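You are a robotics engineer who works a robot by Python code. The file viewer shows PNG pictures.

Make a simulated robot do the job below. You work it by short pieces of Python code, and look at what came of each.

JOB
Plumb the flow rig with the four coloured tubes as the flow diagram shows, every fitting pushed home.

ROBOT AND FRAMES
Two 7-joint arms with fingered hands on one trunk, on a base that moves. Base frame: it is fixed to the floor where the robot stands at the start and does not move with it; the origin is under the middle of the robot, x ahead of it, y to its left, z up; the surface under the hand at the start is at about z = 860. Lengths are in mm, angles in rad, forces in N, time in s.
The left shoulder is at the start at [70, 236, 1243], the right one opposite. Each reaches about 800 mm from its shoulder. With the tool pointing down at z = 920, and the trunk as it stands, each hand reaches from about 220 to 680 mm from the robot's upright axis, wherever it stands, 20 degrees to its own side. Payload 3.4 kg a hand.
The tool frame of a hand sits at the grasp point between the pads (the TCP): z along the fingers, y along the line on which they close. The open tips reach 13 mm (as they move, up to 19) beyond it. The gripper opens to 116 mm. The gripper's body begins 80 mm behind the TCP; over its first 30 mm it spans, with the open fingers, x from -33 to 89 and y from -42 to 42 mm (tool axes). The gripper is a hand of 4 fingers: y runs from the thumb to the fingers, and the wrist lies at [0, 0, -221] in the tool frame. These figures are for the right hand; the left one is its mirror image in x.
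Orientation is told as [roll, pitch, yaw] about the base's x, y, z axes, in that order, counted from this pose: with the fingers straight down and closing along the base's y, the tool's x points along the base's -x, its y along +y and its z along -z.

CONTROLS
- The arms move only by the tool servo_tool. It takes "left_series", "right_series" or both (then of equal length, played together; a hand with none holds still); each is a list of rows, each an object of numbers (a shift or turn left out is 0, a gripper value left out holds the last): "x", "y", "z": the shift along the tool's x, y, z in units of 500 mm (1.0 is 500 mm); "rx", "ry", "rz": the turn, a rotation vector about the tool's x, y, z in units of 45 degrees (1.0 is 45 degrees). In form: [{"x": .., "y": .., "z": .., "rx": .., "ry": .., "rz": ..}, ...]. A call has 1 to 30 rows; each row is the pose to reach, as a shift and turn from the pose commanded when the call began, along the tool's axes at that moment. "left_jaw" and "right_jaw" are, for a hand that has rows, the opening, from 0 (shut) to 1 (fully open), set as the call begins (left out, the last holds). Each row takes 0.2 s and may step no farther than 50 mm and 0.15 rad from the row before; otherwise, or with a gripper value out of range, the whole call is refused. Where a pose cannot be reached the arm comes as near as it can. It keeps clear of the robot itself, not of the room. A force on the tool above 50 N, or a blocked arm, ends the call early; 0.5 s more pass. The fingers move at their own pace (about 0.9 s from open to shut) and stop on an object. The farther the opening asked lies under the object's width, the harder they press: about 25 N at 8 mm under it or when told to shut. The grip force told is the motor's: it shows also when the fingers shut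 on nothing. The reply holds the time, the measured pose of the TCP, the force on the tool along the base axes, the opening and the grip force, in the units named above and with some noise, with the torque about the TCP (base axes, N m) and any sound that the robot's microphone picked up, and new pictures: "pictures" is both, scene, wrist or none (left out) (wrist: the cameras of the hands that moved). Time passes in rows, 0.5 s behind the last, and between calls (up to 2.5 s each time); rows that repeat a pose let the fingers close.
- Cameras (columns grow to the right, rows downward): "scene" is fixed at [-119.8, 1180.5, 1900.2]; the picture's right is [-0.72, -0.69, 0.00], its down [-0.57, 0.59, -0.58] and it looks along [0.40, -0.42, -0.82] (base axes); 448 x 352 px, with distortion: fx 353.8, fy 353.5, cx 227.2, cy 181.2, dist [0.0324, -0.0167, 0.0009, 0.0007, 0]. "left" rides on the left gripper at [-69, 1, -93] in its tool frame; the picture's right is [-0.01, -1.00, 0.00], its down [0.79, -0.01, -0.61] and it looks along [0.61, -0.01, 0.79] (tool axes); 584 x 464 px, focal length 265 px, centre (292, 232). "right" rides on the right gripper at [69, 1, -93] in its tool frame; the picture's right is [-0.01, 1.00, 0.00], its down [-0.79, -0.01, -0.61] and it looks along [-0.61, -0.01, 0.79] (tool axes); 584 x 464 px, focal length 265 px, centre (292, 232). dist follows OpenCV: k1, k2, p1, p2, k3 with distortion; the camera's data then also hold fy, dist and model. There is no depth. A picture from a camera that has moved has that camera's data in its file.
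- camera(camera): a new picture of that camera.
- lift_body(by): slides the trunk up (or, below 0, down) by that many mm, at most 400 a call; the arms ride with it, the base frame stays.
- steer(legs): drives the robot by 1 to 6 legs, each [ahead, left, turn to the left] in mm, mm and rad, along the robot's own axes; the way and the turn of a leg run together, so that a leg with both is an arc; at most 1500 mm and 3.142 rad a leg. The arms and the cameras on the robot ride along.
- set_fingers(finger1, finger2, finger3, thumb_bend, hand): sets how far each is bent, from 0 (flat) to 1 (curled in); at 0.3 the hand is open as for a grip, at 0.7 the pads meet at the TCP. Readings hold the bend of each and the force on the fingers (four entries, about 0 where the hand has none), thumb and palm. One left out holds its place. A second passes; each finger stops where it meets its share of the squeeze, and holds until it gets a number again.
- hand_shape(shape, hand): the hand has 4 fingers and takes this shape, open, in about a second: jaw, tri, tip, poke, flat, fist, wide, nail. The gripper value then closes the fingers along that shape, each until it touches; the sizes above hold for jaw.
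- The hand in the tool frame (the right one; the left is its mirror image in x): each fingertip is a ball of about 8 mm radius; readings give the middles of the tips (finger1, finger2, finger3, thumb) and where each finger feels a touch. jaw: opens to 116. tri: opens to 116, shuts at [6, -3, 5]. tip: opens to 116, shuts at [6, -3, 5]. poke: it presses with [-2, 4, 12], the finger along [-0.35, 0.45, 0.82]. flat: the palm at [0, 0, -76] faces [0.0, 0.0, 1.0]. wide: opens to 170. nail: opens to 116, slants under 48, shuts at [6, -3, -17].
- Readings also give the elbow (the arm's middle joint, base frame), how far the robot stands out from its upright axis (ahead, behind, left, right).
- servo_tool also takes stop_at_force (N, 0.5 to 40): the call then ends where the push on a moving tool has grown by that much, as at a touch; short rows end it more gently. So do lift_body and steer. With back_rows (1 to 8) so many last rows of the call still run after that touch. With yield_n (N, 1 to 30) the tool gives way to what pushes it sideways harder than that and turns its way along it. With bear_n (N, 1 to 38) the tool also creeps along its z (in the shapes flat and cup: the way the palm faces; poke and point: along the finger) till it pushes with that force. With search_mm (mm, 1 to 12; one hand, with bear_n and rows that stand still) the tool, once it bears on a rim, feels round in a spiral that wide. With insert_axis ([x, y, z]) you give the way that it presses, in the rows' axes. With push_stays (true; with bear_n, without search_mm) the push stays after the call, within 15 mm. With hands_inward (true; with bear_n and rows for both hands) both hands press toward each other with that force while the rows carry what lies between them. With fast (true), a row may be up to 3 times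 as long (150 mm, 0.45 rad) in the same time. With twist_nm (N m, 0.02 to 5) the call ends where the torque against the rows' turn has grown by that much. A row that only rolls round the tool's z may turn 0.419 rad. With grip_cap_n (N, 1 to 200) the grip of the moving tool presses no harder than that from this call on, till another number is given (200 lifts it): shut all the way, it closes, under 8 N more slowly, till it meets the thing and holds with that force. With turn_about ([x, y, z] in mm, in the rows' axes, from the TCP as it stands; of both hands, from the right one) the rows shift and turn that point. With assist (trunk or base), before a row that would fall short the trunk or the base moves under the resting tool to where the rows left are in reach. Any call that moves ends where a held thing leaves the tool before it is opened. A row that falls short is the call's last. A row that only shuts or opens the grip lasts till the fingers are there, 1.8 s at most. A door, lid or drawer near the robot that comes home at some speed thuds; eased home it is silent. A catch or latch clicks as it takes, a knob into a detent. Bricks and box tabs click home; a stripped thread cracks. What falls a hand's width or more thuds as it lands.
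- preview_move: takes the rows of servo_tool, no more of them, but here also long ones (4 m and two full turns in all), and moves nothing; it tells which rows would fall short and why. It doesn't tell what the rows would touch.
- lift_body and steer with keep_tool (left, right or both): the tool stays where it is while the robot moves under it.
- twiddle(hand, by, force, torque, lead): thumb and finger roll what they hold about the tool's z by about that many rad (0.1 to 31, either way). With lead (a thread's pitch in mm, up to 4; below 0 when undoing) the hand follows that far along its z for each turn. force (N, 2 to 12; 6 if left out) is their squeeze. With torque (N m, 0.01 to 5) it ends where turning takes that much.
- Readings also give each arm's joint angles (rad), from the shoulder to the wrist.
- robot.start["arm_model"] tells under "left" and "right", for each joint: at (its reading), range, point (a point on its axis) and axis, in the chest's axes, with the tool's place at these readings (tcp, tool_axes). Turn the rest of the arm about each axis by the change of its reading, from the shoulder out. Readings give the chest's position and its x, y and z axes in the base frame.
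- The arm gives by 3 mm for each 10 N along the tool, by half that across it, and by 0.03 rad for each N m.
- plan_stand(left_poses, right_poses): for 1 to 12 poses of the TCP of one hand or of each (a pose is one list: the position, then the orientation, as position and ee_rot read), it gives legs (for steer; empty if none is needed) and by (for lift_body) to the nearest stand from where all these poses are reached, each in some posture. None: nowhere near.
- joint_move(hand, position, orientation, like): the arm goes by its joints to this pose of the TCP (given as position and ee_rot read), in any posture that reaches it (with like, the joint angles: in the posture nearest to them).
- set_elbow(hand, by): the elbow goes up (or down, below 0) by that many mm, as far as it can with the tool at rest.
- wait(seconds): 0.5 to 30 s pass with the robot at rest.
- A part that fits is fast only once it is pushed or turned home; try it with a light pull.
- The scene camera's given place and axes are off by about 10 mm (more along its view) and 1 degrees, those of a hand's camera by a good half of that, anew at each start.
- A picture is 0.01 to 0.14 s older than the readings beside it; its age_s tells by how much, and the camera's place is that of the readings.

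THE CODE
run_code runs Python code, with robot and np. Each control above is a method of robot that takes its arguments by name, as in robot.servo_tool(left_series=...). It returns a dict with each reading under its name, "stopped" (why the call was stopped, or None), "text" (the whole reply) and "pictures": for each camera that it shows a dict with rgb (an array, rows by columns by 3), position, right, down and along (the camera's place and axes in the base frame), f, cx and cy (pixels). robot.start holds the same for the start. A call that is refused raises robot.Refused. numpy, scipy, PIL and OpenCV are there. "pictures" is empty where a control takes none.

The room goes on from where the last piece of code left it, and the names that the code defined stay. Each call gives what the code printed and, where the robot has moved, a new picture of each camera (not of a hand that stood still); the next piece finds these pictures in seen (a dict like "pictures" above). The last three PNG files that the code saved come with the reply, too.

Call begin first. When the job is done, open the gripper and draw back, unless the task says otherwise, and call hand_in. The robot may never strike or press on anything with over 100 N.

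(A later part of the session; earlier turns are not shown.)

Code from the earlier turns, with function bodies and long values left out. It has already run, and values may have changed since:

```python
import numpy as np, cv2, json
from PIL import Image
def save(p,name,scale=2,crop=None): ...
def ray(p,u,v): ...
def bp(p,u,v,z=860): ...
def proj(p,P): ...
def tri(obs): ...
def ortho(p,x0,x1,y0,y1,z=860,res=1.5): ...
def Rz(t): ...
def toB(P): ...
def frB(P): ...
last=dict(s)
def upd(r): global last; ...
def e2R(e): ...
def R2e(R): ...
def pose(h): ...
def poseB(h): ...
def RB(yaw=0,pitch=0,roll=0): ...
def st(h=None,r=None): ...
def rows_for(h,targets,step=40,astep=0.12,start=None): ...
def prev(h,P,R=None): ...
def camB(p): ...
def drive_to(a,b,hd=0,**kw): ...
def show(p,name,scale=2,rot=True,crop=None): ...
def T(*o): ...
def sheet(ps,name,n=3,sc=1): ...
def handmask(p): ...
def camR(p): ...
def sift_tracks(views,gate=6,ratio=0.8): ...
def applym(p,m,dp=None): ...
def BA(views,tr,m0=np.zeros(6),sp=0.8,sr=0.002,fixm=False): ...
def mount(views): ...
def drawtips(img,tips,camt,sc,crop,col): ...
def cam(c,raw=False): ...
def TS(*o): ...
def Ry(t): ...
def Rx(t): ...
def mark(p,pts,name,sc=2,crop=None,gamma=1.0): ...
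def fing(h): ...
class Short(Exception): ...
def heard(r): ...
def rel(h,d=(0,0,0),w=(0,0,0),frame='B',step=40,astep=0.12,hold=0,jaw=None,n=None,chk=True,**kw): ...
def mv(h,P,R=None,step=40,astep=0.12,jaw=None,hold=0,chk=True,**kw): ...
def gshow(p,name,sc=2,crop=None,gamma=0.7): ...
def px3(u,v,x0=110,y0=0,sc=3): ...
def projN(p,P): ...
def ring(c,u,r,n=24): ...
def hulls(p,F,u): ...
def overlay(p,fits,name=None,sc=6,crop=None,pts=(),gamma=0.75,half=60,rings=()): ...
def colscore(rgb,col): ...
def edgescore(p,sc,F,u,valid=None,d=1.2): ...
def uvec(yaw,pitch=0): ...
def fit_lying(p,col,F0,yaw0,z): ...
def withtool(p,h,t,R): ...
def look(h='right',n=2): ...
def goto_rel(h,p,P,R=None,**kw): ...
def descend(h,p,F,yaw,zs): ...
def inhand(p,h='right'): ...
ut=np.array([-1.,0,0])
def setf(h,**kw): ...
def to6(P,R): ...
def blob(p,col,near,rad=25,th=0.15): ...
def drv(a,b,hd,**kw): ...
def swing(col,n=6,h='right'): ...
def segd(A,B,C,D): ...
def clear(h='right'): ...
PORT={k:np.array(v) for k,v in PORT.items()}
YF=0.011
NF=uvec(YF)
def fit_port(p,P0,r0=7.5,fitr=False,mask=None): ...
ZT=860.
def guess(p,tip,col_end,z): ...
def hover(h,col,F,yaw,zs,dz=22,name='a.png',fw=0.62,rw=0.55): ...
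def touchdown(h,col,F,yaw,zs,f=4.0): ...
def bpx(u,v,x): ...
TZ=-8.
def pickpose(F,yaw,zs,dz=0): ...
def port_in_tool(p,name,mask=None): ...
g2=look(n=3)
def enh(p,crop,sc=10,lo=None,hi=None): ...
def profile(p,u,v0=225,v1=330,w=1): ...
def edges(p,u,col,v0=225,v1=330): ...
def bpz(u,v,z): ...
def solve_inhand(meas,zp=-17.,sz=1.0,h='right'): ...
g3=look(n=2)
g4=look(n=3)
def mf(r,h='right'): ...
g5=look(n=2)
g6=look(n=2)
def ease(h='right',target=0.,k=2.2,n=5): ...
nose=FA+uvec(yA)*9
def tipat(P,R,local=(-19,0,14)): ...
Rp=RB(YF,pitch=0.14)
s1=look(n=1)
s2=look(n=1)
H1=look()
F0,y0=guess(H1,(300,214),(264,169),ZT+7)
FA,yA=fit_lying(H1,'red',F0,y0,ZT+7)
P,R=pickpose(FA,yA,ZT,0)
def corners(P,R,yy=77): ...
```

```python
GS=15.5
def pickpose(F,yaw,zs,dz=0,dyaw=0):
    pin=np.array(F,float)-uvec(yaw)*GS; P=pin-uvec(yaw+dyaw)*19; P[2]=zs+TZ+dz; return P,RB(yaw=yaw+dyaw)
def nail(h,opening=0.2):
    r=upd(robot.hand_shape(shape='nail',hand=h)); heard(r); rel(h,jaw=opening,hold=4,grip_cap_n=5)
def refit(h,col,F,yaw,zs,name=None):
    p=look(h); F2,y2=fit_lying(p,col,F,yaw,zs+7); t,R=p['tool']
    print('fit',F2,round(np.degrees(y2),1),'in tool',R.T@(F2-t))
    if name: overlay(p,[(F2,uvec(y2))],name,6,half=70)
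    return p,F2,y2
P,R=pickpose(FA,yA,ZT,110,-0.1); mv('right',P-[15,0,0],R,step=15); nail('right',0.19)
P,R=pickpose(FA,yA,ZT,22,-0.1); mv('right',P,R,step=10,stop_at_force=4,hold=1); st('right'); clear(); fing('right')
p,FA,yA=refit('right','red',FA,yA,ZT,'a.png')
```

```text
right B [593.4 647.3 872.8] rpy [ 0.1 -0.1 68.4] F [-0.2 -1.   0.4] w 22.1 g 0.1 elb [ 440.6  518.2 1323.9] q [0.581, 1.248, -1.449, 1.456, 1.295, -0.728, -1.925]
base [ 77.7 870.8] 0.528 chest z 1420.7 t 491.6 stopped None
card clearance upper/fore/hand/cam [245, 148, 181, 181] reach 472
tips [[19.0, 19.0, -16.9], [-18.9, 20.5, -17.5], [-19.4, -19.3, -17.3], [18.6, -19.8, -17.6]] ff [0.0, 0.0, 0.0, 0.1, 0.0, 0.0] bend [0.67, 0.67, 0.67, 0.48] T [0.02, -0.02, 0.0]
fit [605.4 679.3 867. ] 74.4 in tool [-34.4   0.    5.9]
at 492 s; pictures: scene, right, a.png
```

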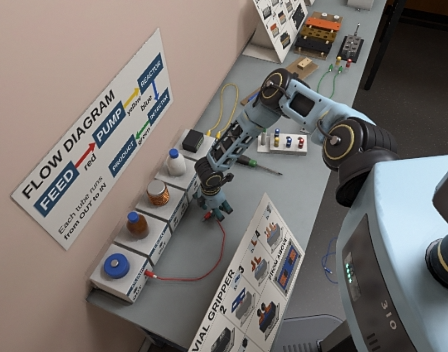

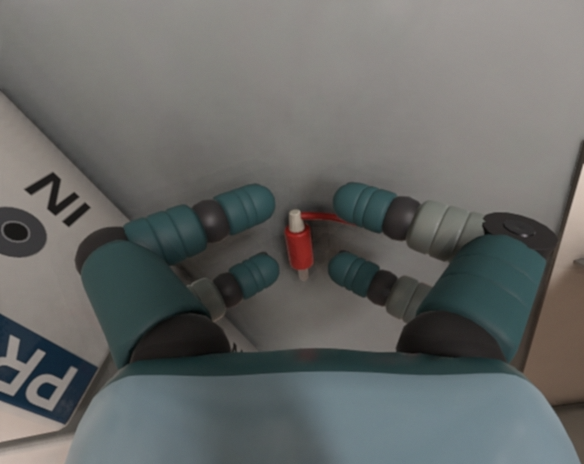

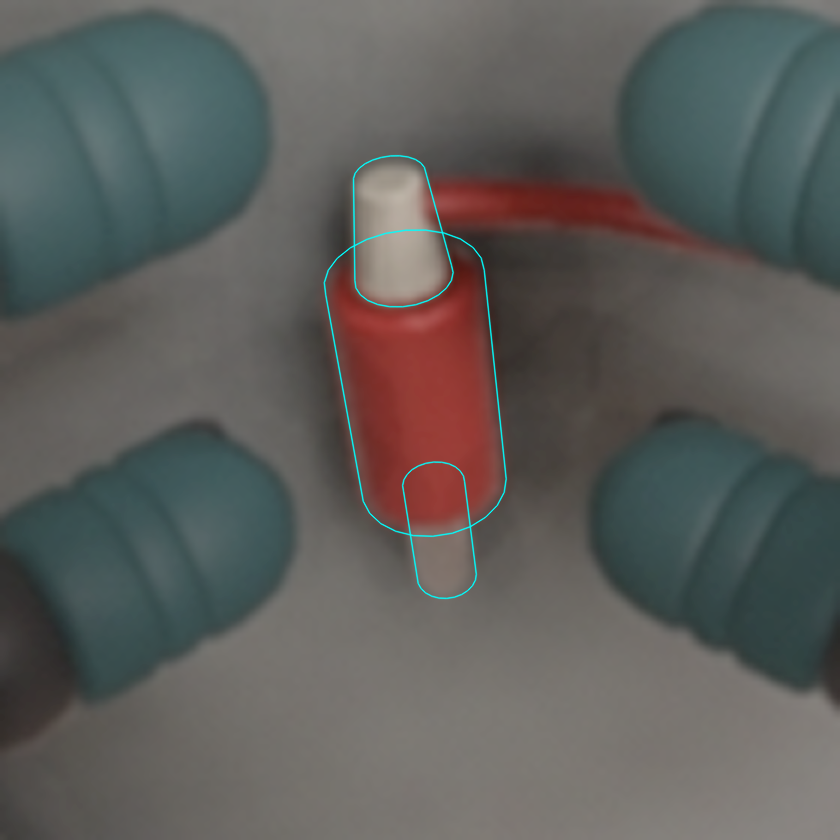

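```python
def grab(h,p,F,yaw,zs,dyaw=0,cap=14):
    P,R=pickpose(F,yaw,zs,6,dyaw); goto_rel(h,p,P,R,step=8,hold=1,stop_at_force=5)
    r=rel(h,(0,0,11),frame='T',step=0.7,stop_at_force=3,chk=False); st(h); fing(h)
    z=poseB(h)[0][2]
    if abs(z-(zs+TZ))>2.8: raise Short('touch at %.1f'%z)
    qa=look(h)
    r=rel(h,jaw=0.0,hold=6,grip_cap_n=5,bear_n=3,chk=False); fing(h)
    r=rel(h,(0,0,8),step=8,hold=1); r=rel(h,jaw=0.0,hold=3,grip_cap_n=cap); fing(h); print(r.get(h+'_touch'))
    qb=look(h)
    Image.fromarray(np.hstack([overlay(inhand(q,h),[(np.array([-34.5,0,-15.]),ut)],None,6,crop=(245,200,365,330),gamma=.65) for q in (qa,qb)])).save('a.png')
    return qa,qb
qa,qb=grab('right',p,FA,yA,ZT,-0.1)
```

```text
STOPPED stopped in row 13 (right hand): the force on the tool changed by as much as was asked; the commanded pose now lies on the row's line, as far along as the tool got
right B [596.3 645.8 852.7] rpy [-0.1  0.2 68.7] F [-1.4 -0.4  0.7] w 21.7 g 0.0 elb [ 437.9  530.2 1313.1] q [0.56, 1.178, -1.45, 1.356, 1.309, -0.702, -1.967]
base [ 77.7 870.8] 0.528 chest z 1420.7 t 496.0 stopped stopped in row 13 (right hand): the force on the tool changed by as much as was asked; the commanded pose now lies on the row's line, as far along as the tool got
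tips [[19.0, 19.0, -16.9], [-19.1, 19.5, -16.7], [-19.4, -19.3, -17.3], [18.6, -19.8, -17.6]] ff [0.0, 0.1, 0.1, 0.0, 0.0, 0.1] bend [0.67, 0.68, 0.67, 0.48] T [-0.02, 0.03, -0.02]
tips [[19.7, 6.8, -18.5], [-19.3, 12.2, -17.6], [-19.0, -13.0, -17.9], [18.7, -5.6, -17.6]] ff [0.0, 5.8, 6.5, 0.0, 0.0, 0.1] bend [0.76, 0.73, 0.72, 0.54] T [0.07, -0.03, 0.01]
tips [[19.0, 4.7, -18.6], [-18.6, 10.7, -18.2], [-19.0, -13.0, -17.9], [19.6, -4.8, -18.8]] ff [0.0, 11.1, 10.8, 0.0, 0.0, 0.1] bend [0.77, 0.73, 0.72, 0.55] T [0.01, -0.0, 0.0]
[None, [-19.4, 6.1, -18.1], [-17.3, -7.0, -16.3], None]
at 500 s; pictures: scene, right, a.png
```

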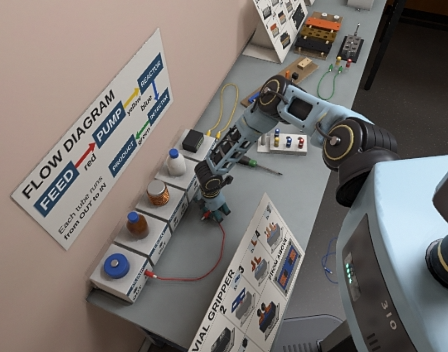

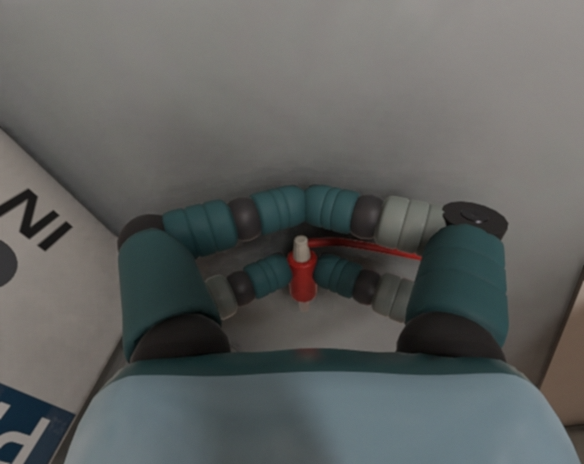

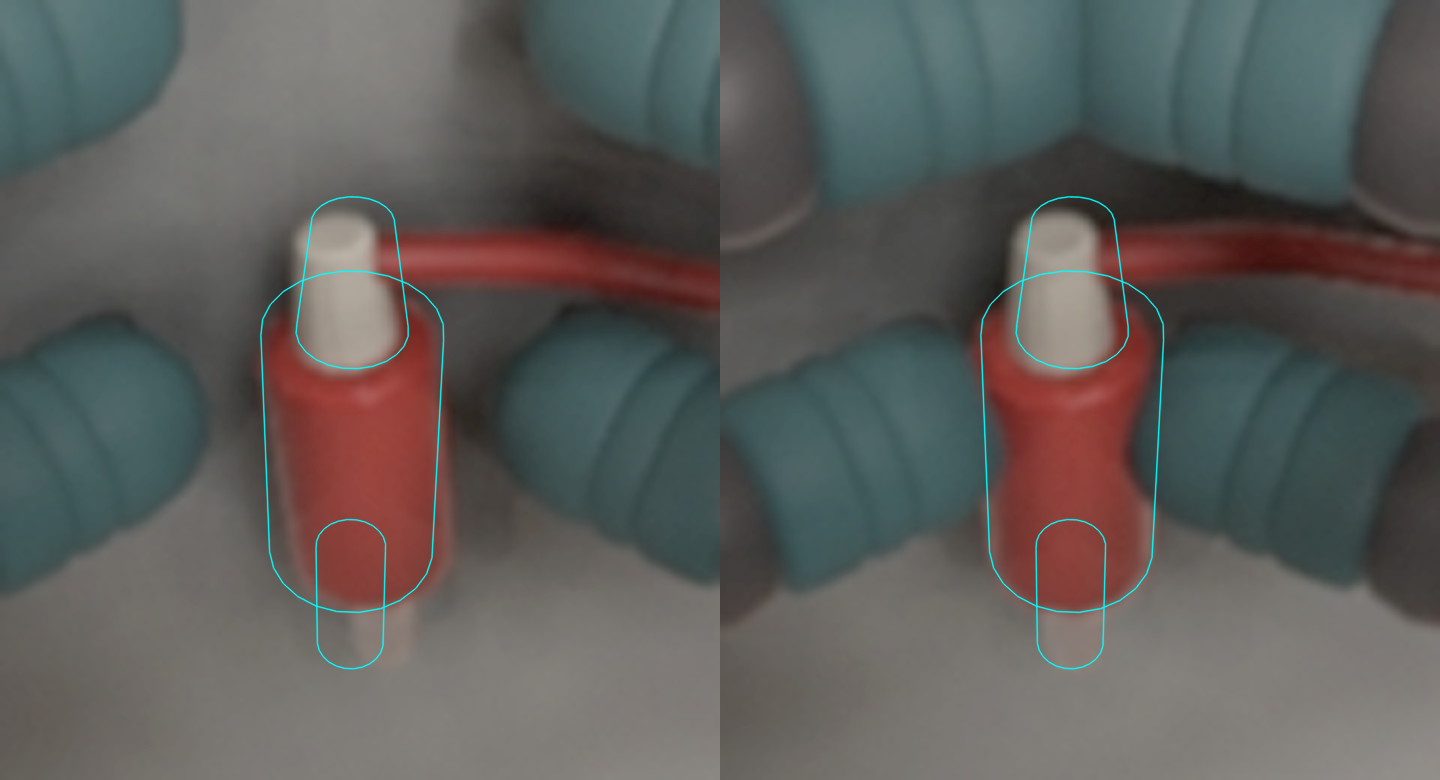

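```python
def inhand_fit(p,col,h='right'):
    # lateral position of body at two heights in the picture + edge-based pitch
    sc=colscore(p['rgb'],col); out=[]
    e=edges(p,303.3,col,235,325)
    return e
def approach(h,name,gap=14,pitch=0.,dyaw=0.,tip=(-49.5,0,-15.5)):
    R=RB(YF+dyaw,pitch=pitch); P=PORT[name]-NF*gap-R@np.array(tip)
    mv(h,P-NF*8+[0,0,25],R,step=15,stop_at_force=6); mv(h,P,R,step=8,hold=2,stop_at_force=4); st(h); clear(h); fing(h)
def view(h,name,col,fn='a.png',mask=None,n=2):
    g=look(h,n=n); c,ct,sco=port_in_tool(g,name,mask); print('port',c,'tool',ct,round(sco,2),'px',projN(g,c))
    e=edges(g,303.3,col,235,325); print('col',[(float(a),b) for a,b in e['col']],'lum',[(float(a),b) for a,b in e['lum'] if abs(b)>0.08])
    crop=(265,228,345,345)
    im=enh(g,crop,8)
    for v in range(230,345,10): cv2.line(im,(0,int((v-228)*8)),(12,int((v-228)*8)),(0,255,255),1); cv2.putText(im,str(v),(14,int((v-228)*8)+4),0,0.4,(0,255,255))
    Image.fromarray(np.hstack([im,cv2.resize(g['rgb'],(1178,936))])).save(fn)
    return g,ct
mv('right',[585,655,925],step=12); mv('right',[585,740,935],RB(YF),step=12,astep=0.1)
approach('right','feed',gap=10); g,ct=view('right','feed','red')
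```

```text
right B [619.5 833.1 887.8] rpy [0.1 0.  0.5] F [ 0.4  0.3 -0.3] w 1.4 g 14.2 elb [ 469.9  616.7 1269.7] q [0.71, 0.819, -1.309, 1.309, 1.087, -1.059, -0.515]
base [ 77.7 870.8] 0.528 chest z 1421.9 t 511.0 stopped None
card clearance upper/fore/hand/cam [162, 137, 196, 180] reach 495
tips [[19.0, 4.7, -18.6], [-18.6, 10.7, -18.2], [-18.1, -12.0, -17.7], [19.6, -4.8, -18.8]] ff [0.0, 10.8, 10.5, 0.0, 0.1, 0.1] bend [0.77, 0.73, 0.73, 0.55] T [0.02, 0.0, 0.01]
port [679.2 832.7 902.6] tool [-60.4  -0.1 -15.1] 0.54 px [303.2 321. ]
col [(262.4, 0.13), (267.5, -0.05), (301.2, -0.1)] lum [(236.0, 0.13), (261.9, -0.34), (267.5, 0.17), (311.3, -0.31), (313.6, 0.18), (315.6, -0.23)]
at 511 s; pictures: scene, right, a.png
```

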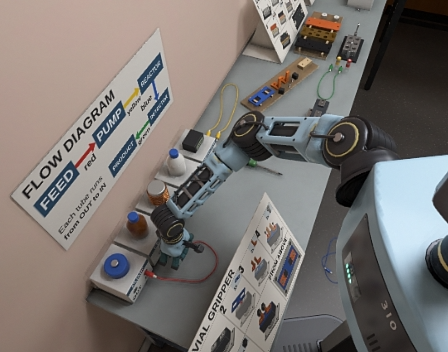

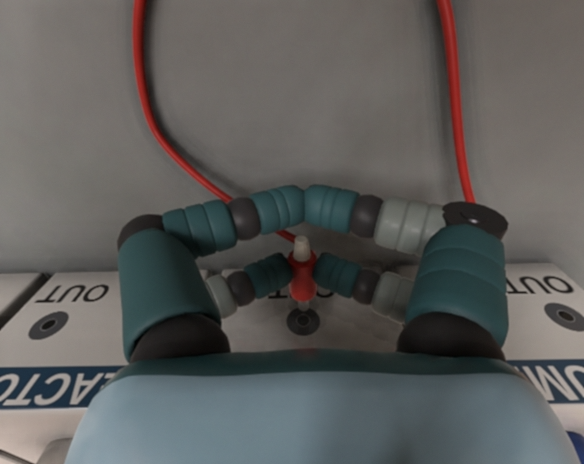

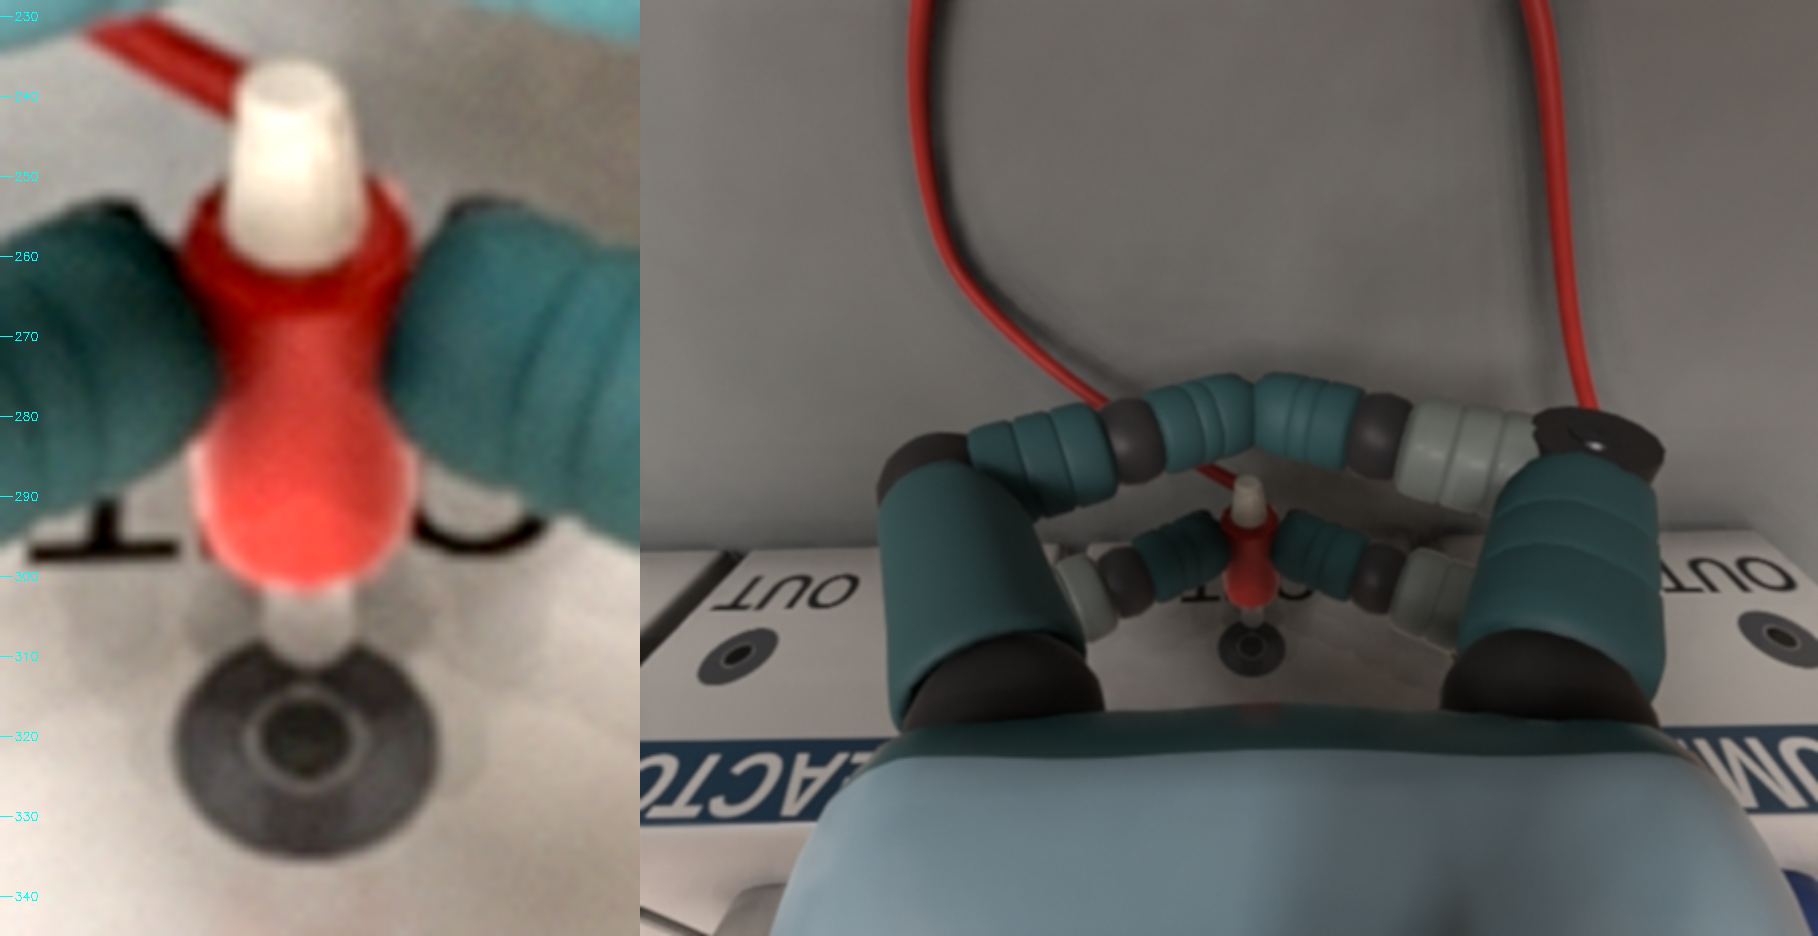

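```python
def e35(g,col):
    e=edges(g,303.3,col,235,325); c=[(float(a),b) for a,b in e['col']]
    e3=max([x for x in c if 250<x[0]<275],key=lambda x:x[1])[0]; e5=min([x for x in c if 285<x[0]<315],key=lambda x:x[1])[0]
    return e3,e5
def offs(g,name,col,e6=None,zp=-17.,mask=None):
    e3,e5=e35(g,col); ms=dict(e3=e3,e5=e5)
    if e6: ms['e6']=e6
    F,u,pt=solve_inhand(ms,zp); c,ct,sco=port_in_tool(g,name,mask); t,R=g['tool']
    tipw=R@(F+u*15); pw=R@ct; uw=R@u
    print(ms,'port-tip (a,b,z)',pw-tipw,'world pitch',round(np.degrees(np.arcsin(uw[2])),1),'ring score',round(sco,2))
    return pw-tipw,np.arcsin(uw[2])
up=lambda c,s:s>0.0
offs(g2,'pin','red',310.2,mask=up);offs(g3,'pin','red',310.2,mask=up);offs(g4,'pin','red',mask=up);offs(g5,'pin','red',mask=up);offs(g6,'pin','red',mask=up)
print('now'); offs(g,'feed','red',311.3,mask=up)
```

```text
F [-32.5   0.  -15.8] pitch -4.7 tip [-46.5   0.  -14.7] res [-0.   0.1 -0.1  0.1]
{'e3': 266.2, 'e5': 301.6, 'e6': 310.2} port-tip (a,b,z) [11.5  0.1 -0.1] world pitch -4.5 ring score 0.59
F [-32.4   0.  -16. ] pitch -4.7 tip [-46.3   0.  -14.9] res [ 0.1 -0.2  0.2 -0.1]
{'e3': 266.2, 'e5': 301.8, 'e6': 310.2} port-tip (a,b,z) [11.  -0.2 -1. ] world pitch -0.2 ring score 0.66
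F [-33.6   0.  -17.5] pitch 1.9 tip [-47.6   0.  -18. ] res [-0. -0.  0.]
{'e3': 265.4, 'e5': 304.8} port-tip (a,b,z) [ 1.6  0.2 -3.2] world pitch 6.4 ring score 0.51
F [-32.1   0.  -16.2] pitch -3.5 tip [-46.1   0.  -15.3] res [0. 0. 0.]
{'e3': 265.1, 'e5': 301.5} port-tip (a,b,z) [-3.1 -0.8 -2.1] world pitch 1.1 ring score 0.6
F [-32.4   0.  -16.8] pitch -0.8 tip [-46.4   0.  -16.6] res [ 0.  0. -0.]
{'e3': 264.4, 'e5': 302.5} port-tip (a,b,z) [-9.9 -0.6 -4.3] world pitch 3.9 ring score 0.78
now
F [-30.7   0.  -17.2] pitch -1.0 tip [-44.7   0.  -17. ] res [ 0.3 -0.7  0.7 -0.4]
{'e3': 262.4, 'e5': 301.2, 'e6': 311.3} port-tip (a,b,z) [14.7  0.1 -1.6] world pitch -1.0 ring score 0.59
at 511 s; pictures: none, as the robot has not moved
```

```python
def tofirst(h,name,col,d,dist):
    t0=look(h,n=1)['tool'][0]
    rel(h,np.array(d,float)+NF*(dist-7),step=2,hold=1,stop_at_force=2.5,chk=False)
    r=rel(h,NF*10,step=0.7,stop_at_force=2.0,chk=False); st(h)
    g=look(h,n=3); print('advance',g['tool'][0]-t0); offs(g,name,col,mask=up)
    Image.fromarray(enh(g,(265,228,345,345),8)).save('a.png'); return g
g4=tofirst('right','feed','red',(0,0,0.9),12)
```

```text
STOPPED stopped in row 13 (right hand): the force on the tool changed by as much as was asked; the commanded pose now lies on the row's line, as far along as the tool got
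right B [631.3 833.2 890. ] rpy [ 0.1 -0.2  0.5] F [-0.7 -1.1  0.1] w 1.4 g 14.6 elb [ 472.8  623.3 1267.9] q [0.726, 0.799, -1.297, 1.255, 1.107, -1.065, -0.557]
base [ 77.7 870.8] 0.528 chest z 1421.9 t 515.4 stopped stopped in row 13 (right hand): the force on the tool changed by as much as was asked; the commanded pose now lies on the row's line, as far along as the tool got
advance [11.9 -0.4  3.2]
F [-31.4   0.  -17.2] pitch 0.8 tip [-45.4   0.  -17.3] res [0. 0. 0.]
{'e3': 262.2, 'e5': 301.6} port-tip (a,b,z) [ 2.  -0.1 -4.2] world pitch 0.9 ring score 0.53
at 515 s; pictures: scene, right, a.png
```

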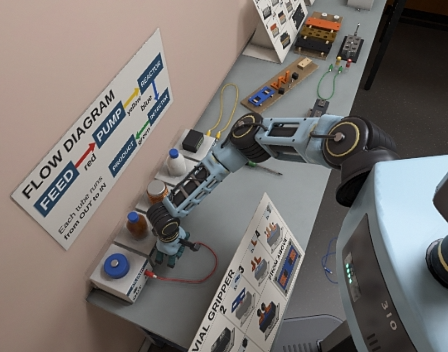

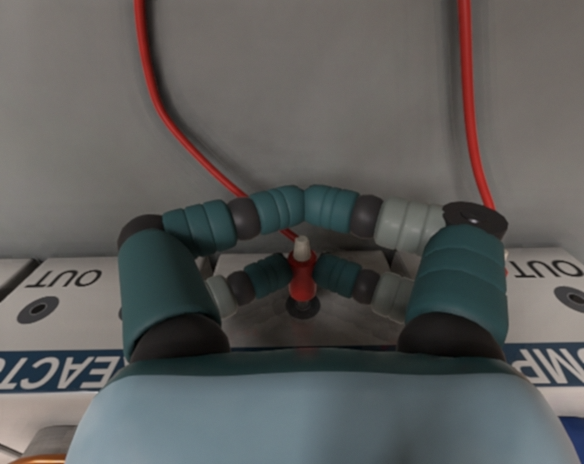

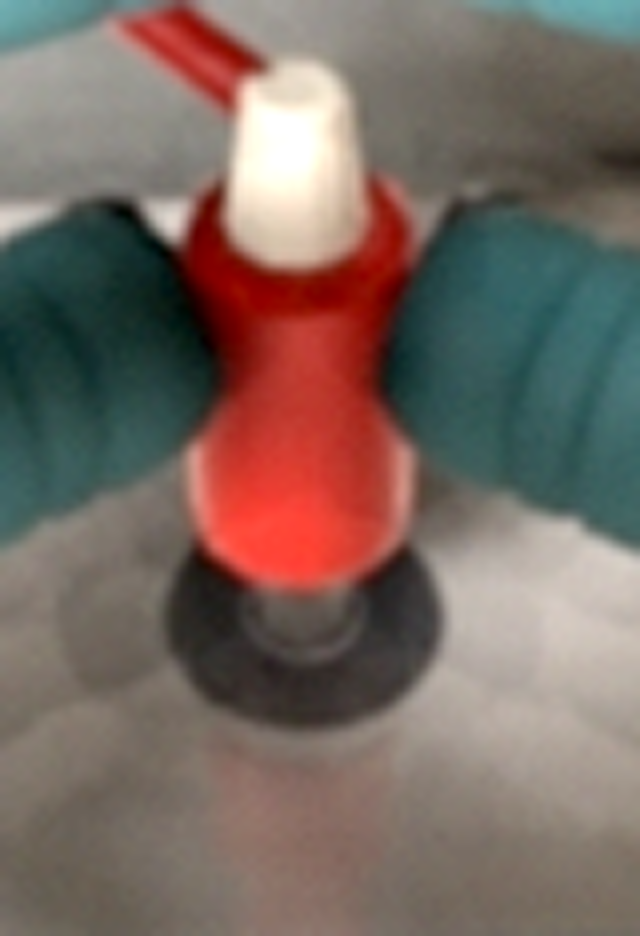

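```python
def pushhome(h,fmax=17,maxit=18):
    a0=poseB(h)[0]; snap=False; capped=False
    for i in range(maxit):
        r=rel(h,NF*1.6,n=2,hold=3,chk=False); f=mf(r,h); snap|=('snap' in r['text'] or 'click' in r['text'])
        print(i,poseB(h)[0]-a0,f,last[h+'_finger forces'][1:3])
        if not capped and f@NF<-3.2 and i>=1:
            rel(h,jaw=0.0,hold=2,grip_cap_n=22,chk=False); capped=True
        if r['stopped'] or f@NF<-(fmax-2 if snap else fmax): break
        if abs(f[1])>6 or abs(f[2])>6: print('side force'); break
    return snap
def release(h,name,opening=0.25):
    g6=look(h); ease(h,0,n=4); ease(h,3.5,n=4); gb=look(h); ease(h,-4,n=3)
    rel(h,jaw=opening,hold=3,chk=False); gc=look(h); rel(h,(-8,0,25),step=6); gd=look(h)
    Image.fromarray(np.hstack([enh(q,(265,210,345,330),5) for q in (g6,gb,gc,gd)])).save('a.png'); st(h); return gd
snap=pushhome('right'); print(snap)
if snap: gd=release('right','feed')
```

```text
0 [ 1.9 -0.9 -0.6] [-3.3 -0.9  0.2] [10.8, 11.1]
1 [ 4.  -0.5 -0.7] [-3.3 -0.7  0.2] [10.7, 11.1]
2 [ 5.5 -0.6  0.5] [-4.  -0.1  0. ] [18.0, 18.0]
3 [ 5.4 -1.  -0.3] [-4.8 -0.3  0.3] [18.2, 18.1]
4 [ 6.4 -0.3  0.7] [-7.5 -1.2  0.3] [17.7, 18.7]
5 [ 7.4 -0.6  1.1] [-9.4 -0.2 -0.2] [18.2, 18.4]
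6 [ 8.  -0.4  0.6] [-11.   -1.2   1.1] [18.2, 18.7]
7 [ 8.2 -1.6  0.1] [-12.5  -0.6   0.5] [18.1, 18.9]
>> heard: snap
8 [11.4  0.4  0.7] [-9.7 -1.2  0.3] [18.0, 18.6]
9 [12.  -0.5 -0.5] [-10.7  -0.9   0.4] [18.1, 19.0]
10 [12.3 -0.6 -0.3] [-13.9  -0.4  -0.4] [18.1, 17.9]
11 [12.5 -0.5 -0.2] [-16.3  -0.5  -0.8] [17.7, 17.8]
True
  ease [643.3 832.7 889.8] [-10.7  -1.7  -0.4]
  ease [642.8 832.7 889.9] [-3.5 -1.4 -0.1]
  ease [642.4 833.2 890.2] [ 1.4  0.3 -0.7]
  ease [642.4 833.1 890.2] [ 2.3  0.9 -0.7]
  ease [642.5 833.1 890.3] [ 1.  -0.1 -0.7]
  ease [642.3 833.1 890.1] [ 3.2 -0.4 -0.3]
  ease [642.8 833.5 890.3] [-1.4 -1.2 -1. ]
  ease [643.  833.5 890. ] [-4.7 -1.7  0.9]
right B [638.  834.  914.4] rpy [ 0.1 -0.1  0.5] F [ 0.5  0.1 -0.4] w 29.0 g 0.1 elb [ 475.4  614.5 1277.7] q [0.747, 0.841, -1.271, 1.326, 1.114, -1.122, -0.548]
base [ 77.7 870.8] 0.528 chest z 1422.0 t 544.2 stopped None
at 544 s; pictures: scene, right, a.png
```

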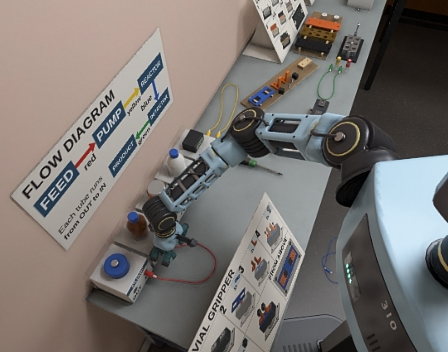

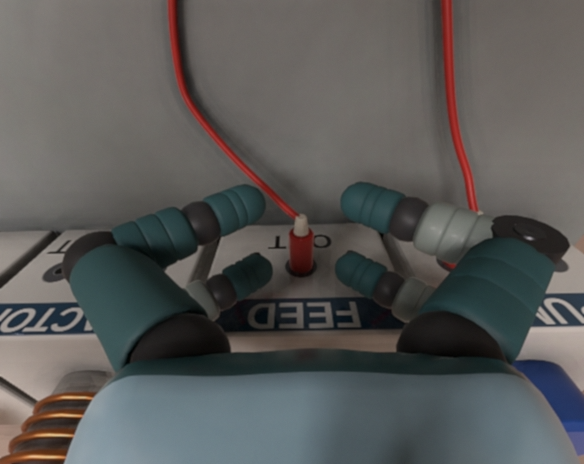

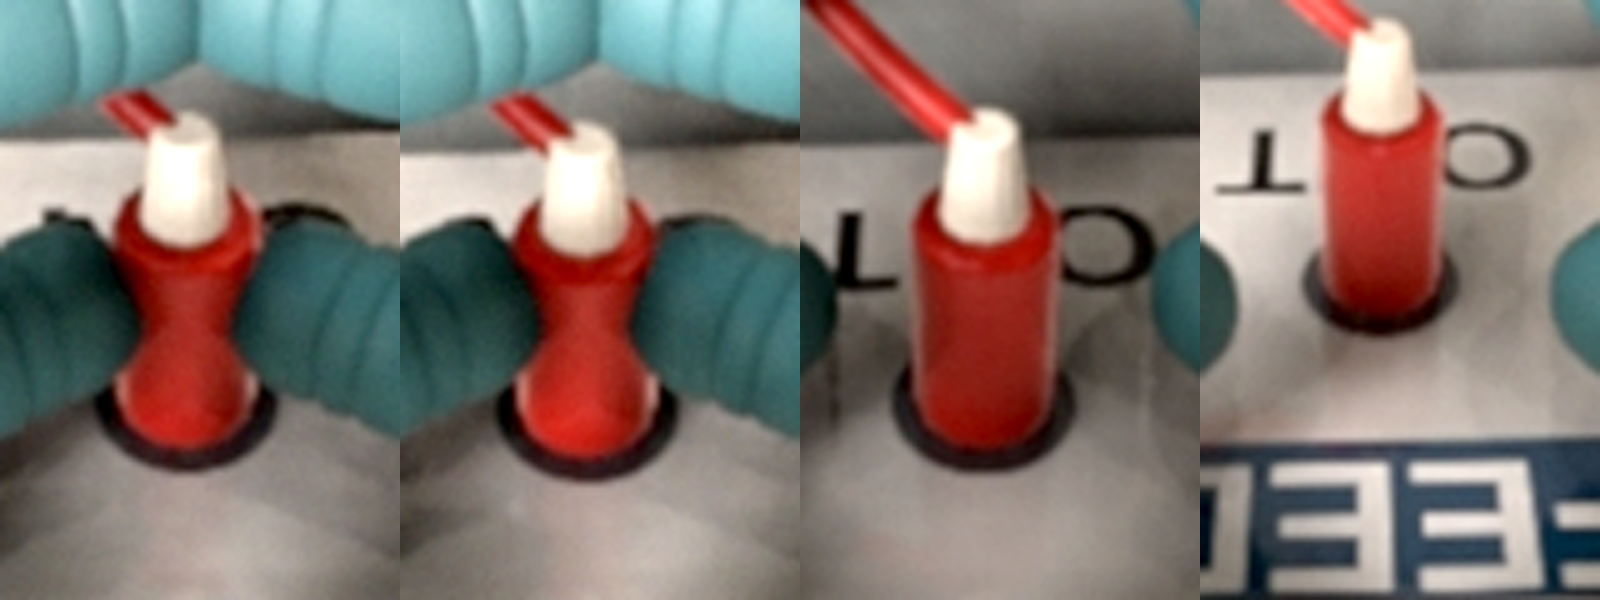

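```python
mv('right',[600,820,1000],RB(YF),step=15); mv('right',[570,700,1250],RB(YF),step=25); clear()
Lp=cam('left'); sc=colscore(Lp['rgb'],'blue'); sc[:120]=0; sc[200:]=0; sc[:,:380]=0; sc[:,470:]=0
ys,xs=np.nonzero(sc>0.12); PP=np.array([bp(Lp,x,y,3) for x,y in zip(xs,ys)]); print('blue on floor',PP.min(0),PP.max(0))
drv(40,700,np.radians(15)); st()
```

```text
card clearance upper/fore/hand/cam [332, 350, 195, 231] reach 316
blue on floor [  0.5 222.    3. ] [124.4 357.2   3. ]
base [ 42.5 699.3] 14.7 None
left B [ 236.8 1021.1 1401.4] rpy [ 0.1  0.  14.7] F [0.  0.  0.6] w 115.9 g 0.1 elb [ -45.4 1140.5 1600.3] q [0.4, 2.255, 0.26, 2.334, -0.63, 1.574, -0.859]
right B [ 470.4  405.3 1248. ] rpy [  0.1   0.1 -14.8] F [0.5 0.8 0.6] w 29.0 g 0.0 elb [ 223.7  225.5 1450.2] q [1.075, 1.752, -0.958, 2.196, 1.714, -1.62, -0.579]
base [ 42.5 699.3] 0.257 chest z 1422.6 t 551.8 stopped None
at 552 s; pictures: scene, right, left
```

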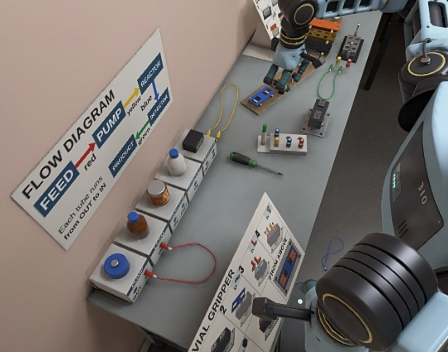

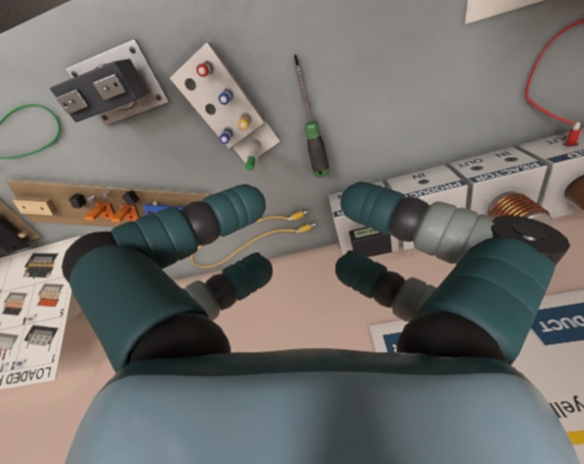

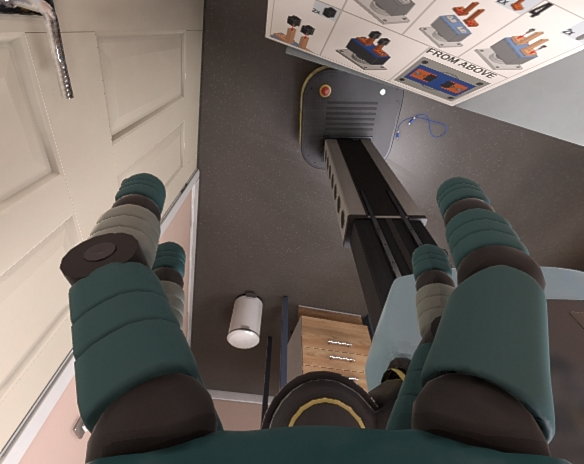

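```python
drv(125,665,np.radians(15),stop_at_force=10)
r=upd(robot.lift_body(by=-80)); heard(r); st()
r=upd(robot.hand_shape(shape='jaw',hand='right')); rel('right',jaw=0.6,hold=2)
print(prev('right',[700,335,1000],RB(YF,pitch=0.14)))
mv('right',[660,330,1080],RB(YF),step=20); mv('right',[700,325,990],RB(YF,pitch=0.14),step=15,hold=2,stop_at_force=6); st('right')
H1=look(); gshow(H1,'a.png',2)
```

```text
base [123.3 669.8] 14.6 None
left B [ 317.8  985.3 1321.8] rpy [ 0.1  0.1 14.7] F [ 0.4 -0.3  0. ] w 115.9 g 0.0 elb [  37.5 1103.5 1519.9] q [0.4, 2.255, 0.264, 2.33, -0.628, 1.578, -0.86]
right B [ 550.6  369.2 1167.8] rpy [  0.1   0.1 -15. ] F [-0.7 -0.2 -0.3] w 29.0 g 0.1 elb [ 306.6  189.  1367.4] q [1.066, 1.752, -0.946, 2.196, 1.717, -1.621, -0.579]
base [123.3 669.8] 0.255 chest z 1343.8 t 556.4 stopped None
every row is in reach
right fingertips at the last pose, as now bent (base frame): [[500.0, 597.0, 998.0], [535.0, 610.0, 992.0], [566.0, 530.0, 992.0], [531.0, 517.0, 998.0]]
right B [700.8 324.3 990.6] rpy [0.1 8.  0.6] F [1.1 0.1 0.4] w 70.2 g 0.2 elb [ 434.   265.6 1270.5] q [0.988, 1.091, -1.127, 1.166, 1.405, -1.527, -1.295]
base [123.3 669.8] 0.255 chest z 1343.4 t 565.7 stopped None
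at 566 s; pictures: scene, right, left, a.png
```

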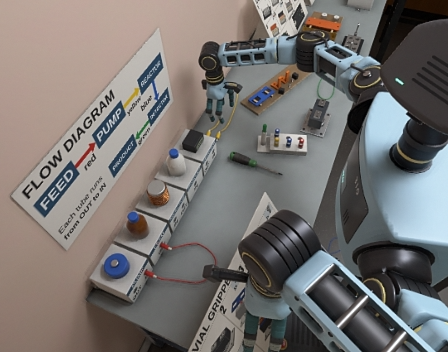

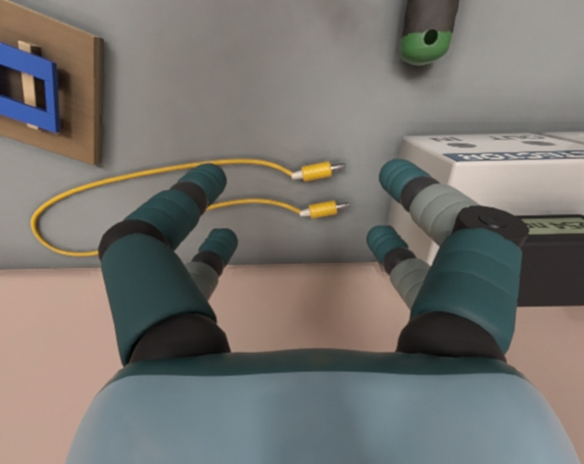

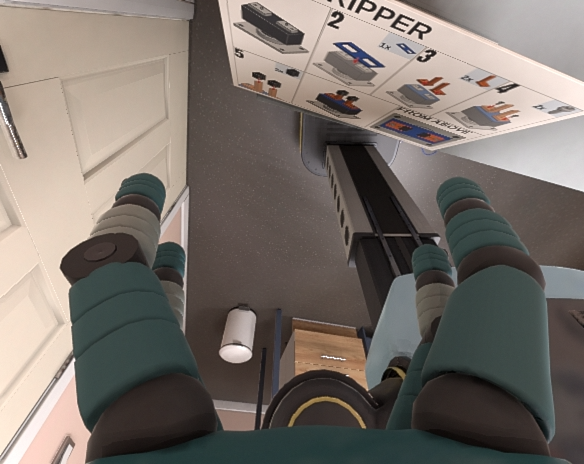

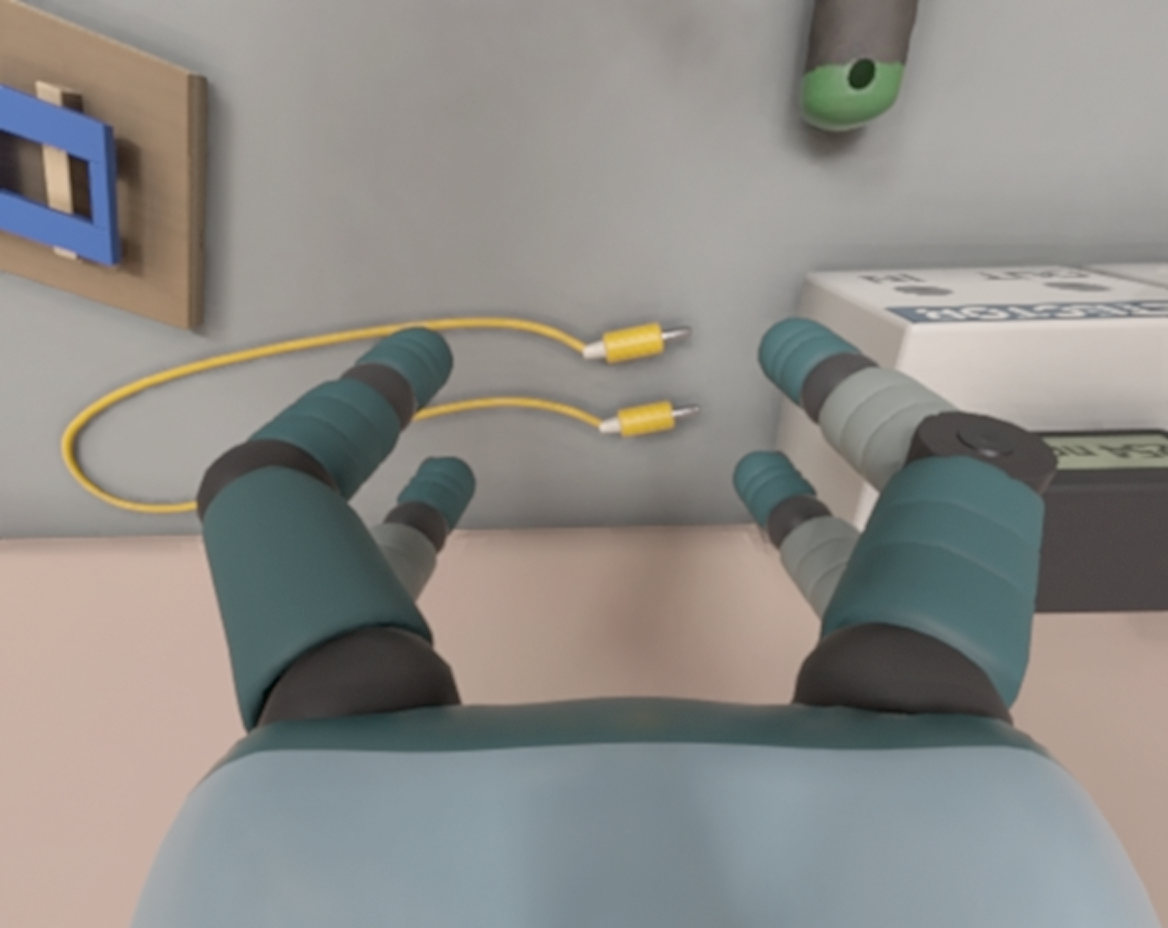

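```python
F0,y0=guess(H1,(345,166),(292,176),ZT+7); Y1,yy1=fit_lying(H1,'yellow',F0,y0,ZT+7)
F0,y0=guess(H1,(350,204),(300,214),ZT+7); Y2,yy2=fit_lying(H1,'yellow',F0,y0,ZT+7)
print(Y1,np.degrees(yy1),Y2,np.degrees(yy2),'wall',bp(H1,290,264,860),'sd',bp(H1,420,63,872),'rigside',bp(H1,403,137,860))
mid=(Y1+Y2)/2-uvec(yy1)*17; print(mid)
Rp=RB(yy1-np.pi/2,pitch=0.14)
mv('right',tipat([mid[0],mid[1],930],Rp),Rp,step=12,stop_at_force=5)
setf('right',finger1=0.53,thumb_bend=0.53,finger2=0.68,finger3=0.68); rel('right',hold=3)
mv('right',tipat([mid[0],mid[1],884],Rp),Rp,step=8,stop_at_force=4,hold=3); s1=look(); st('right'); fing('right')
Y1,yy1=fit_lying(s1,'yellow',Y1,yy1,ZT+7); t,R=s1['tool']; print(Y1,'tips at',t+R@[-19,0,5])
mark(s1,[[*(t+R@[-19,y,5])[:2],867] for y in (-11,11)],'a.png',3,(150,100,450,350));
```

```text
[711.3 355.6 867. ] 97.94036764204482 [749.1 363.3 867. ] 100.36724262542985 wall [822.5 316.2 860. ] sd [631.1 415.8 872. ] rigside [685.7 418.  860. ]
[732.6 342.6 867. ]
right B [716.  339.9 901. ] rpy [0.  7.8 8.3] F [ 0.7 -0.3  0.2] w 51.0 g 0.1 elb [ 460.5  319.7 1232.1] q [0.923, 0.85, -1.159, 0.831, 1.33, -1.36, -1.522]
base [123.3 669.8] 0.255 chest z 1343.4 t 573.1 stopped None
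tips [[18.8, 32.5, 5.0], [-19.2, 11.3, 4.9], [-18.9, -12.0, 5.3], [19.0, -32.5, 4.6]] ff [0.0, 0.0, 0.0, 0.0, 0.0, 0.0] bend [0.53, 0.68, 0.68, 0.53] T [-0.04, -0.01, -0.03]
[711.6 354.2 867. ] tips at [733.6 342.  893.7]
at 573 s; pictures: scene, right, a.png
```

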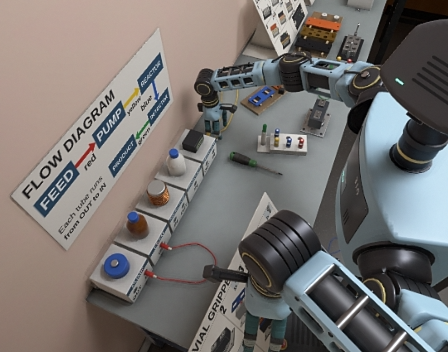

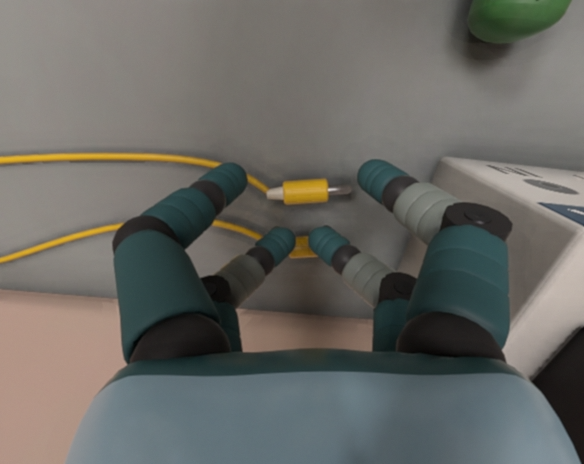

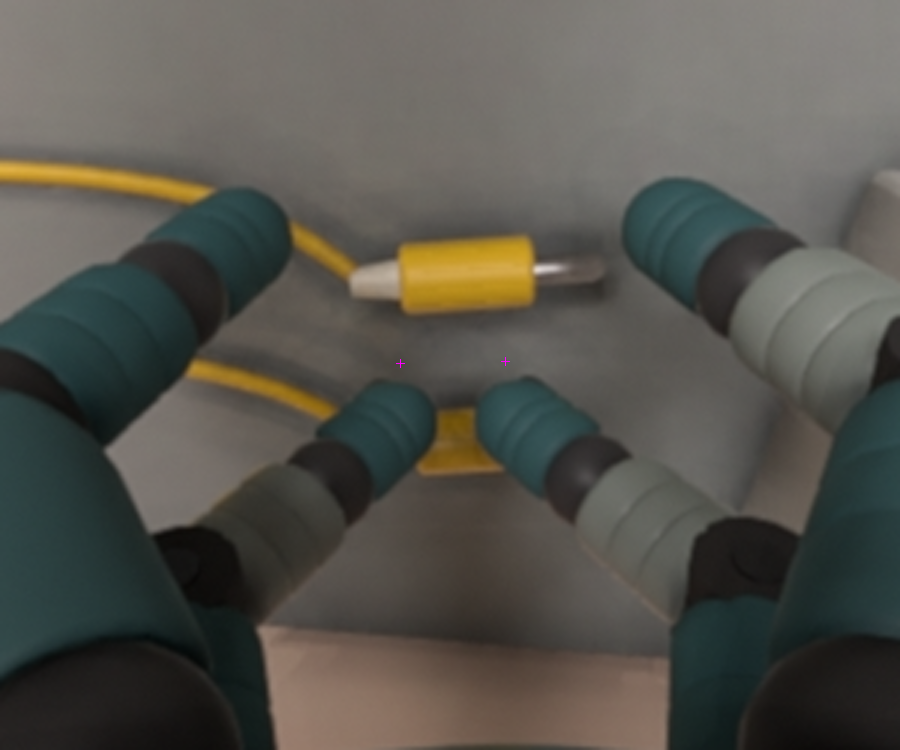

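```python
r=rel('right',(-1,0,-23),step=1.5,stop_at_force=2,chk=False); st('right'); fing('right')
assert poseB('right')[0][2]<880.5
rel('right',(0,0,0.7),n=1,chk=False)
r=rel('right',(-46,-7,0),step=2.5,stop_at_force=4,chk=False); s1=look(n=1)
rel('right',(5,1,0),step=3); rel('right',(0,0,40),step=7); rel('right',jaw=0.5,hold=2); mv('right',[680,325,980],RB(0.8),step=15,hold=2,stop_at_force=6)
H1=look(); sheet([s1,H1],'a.png',2,1.5)
```

```text
right B [715.1 339.5 878.1] rpy [0.  7.8 8.3] F [-0.3  0.6  0.2] w 51.0 g 0.0 elb [ 463.   329.8 1221.9] q [0.904, 0.789, -1.157, 0.726, 1.323, -1.314, -1.567]
base [123.3 669.8] 0.255 chest z 1343.4 t 576.9 stopped None
tips [[18.8, 32.5, 5.0], [-19.2, 11.3, 4.9], [-18.9, -12.0, 5.3], [19.0, -32.5, 4.6]] ff [0.1, 0.0, 0.0, 0.0, 0.1, 0.0] bend [0.53, 0.68, 0.68, 0.53] T [-0.01, -0.02, -0.02]
at 589 s; pictures: scene, right, a.png
```

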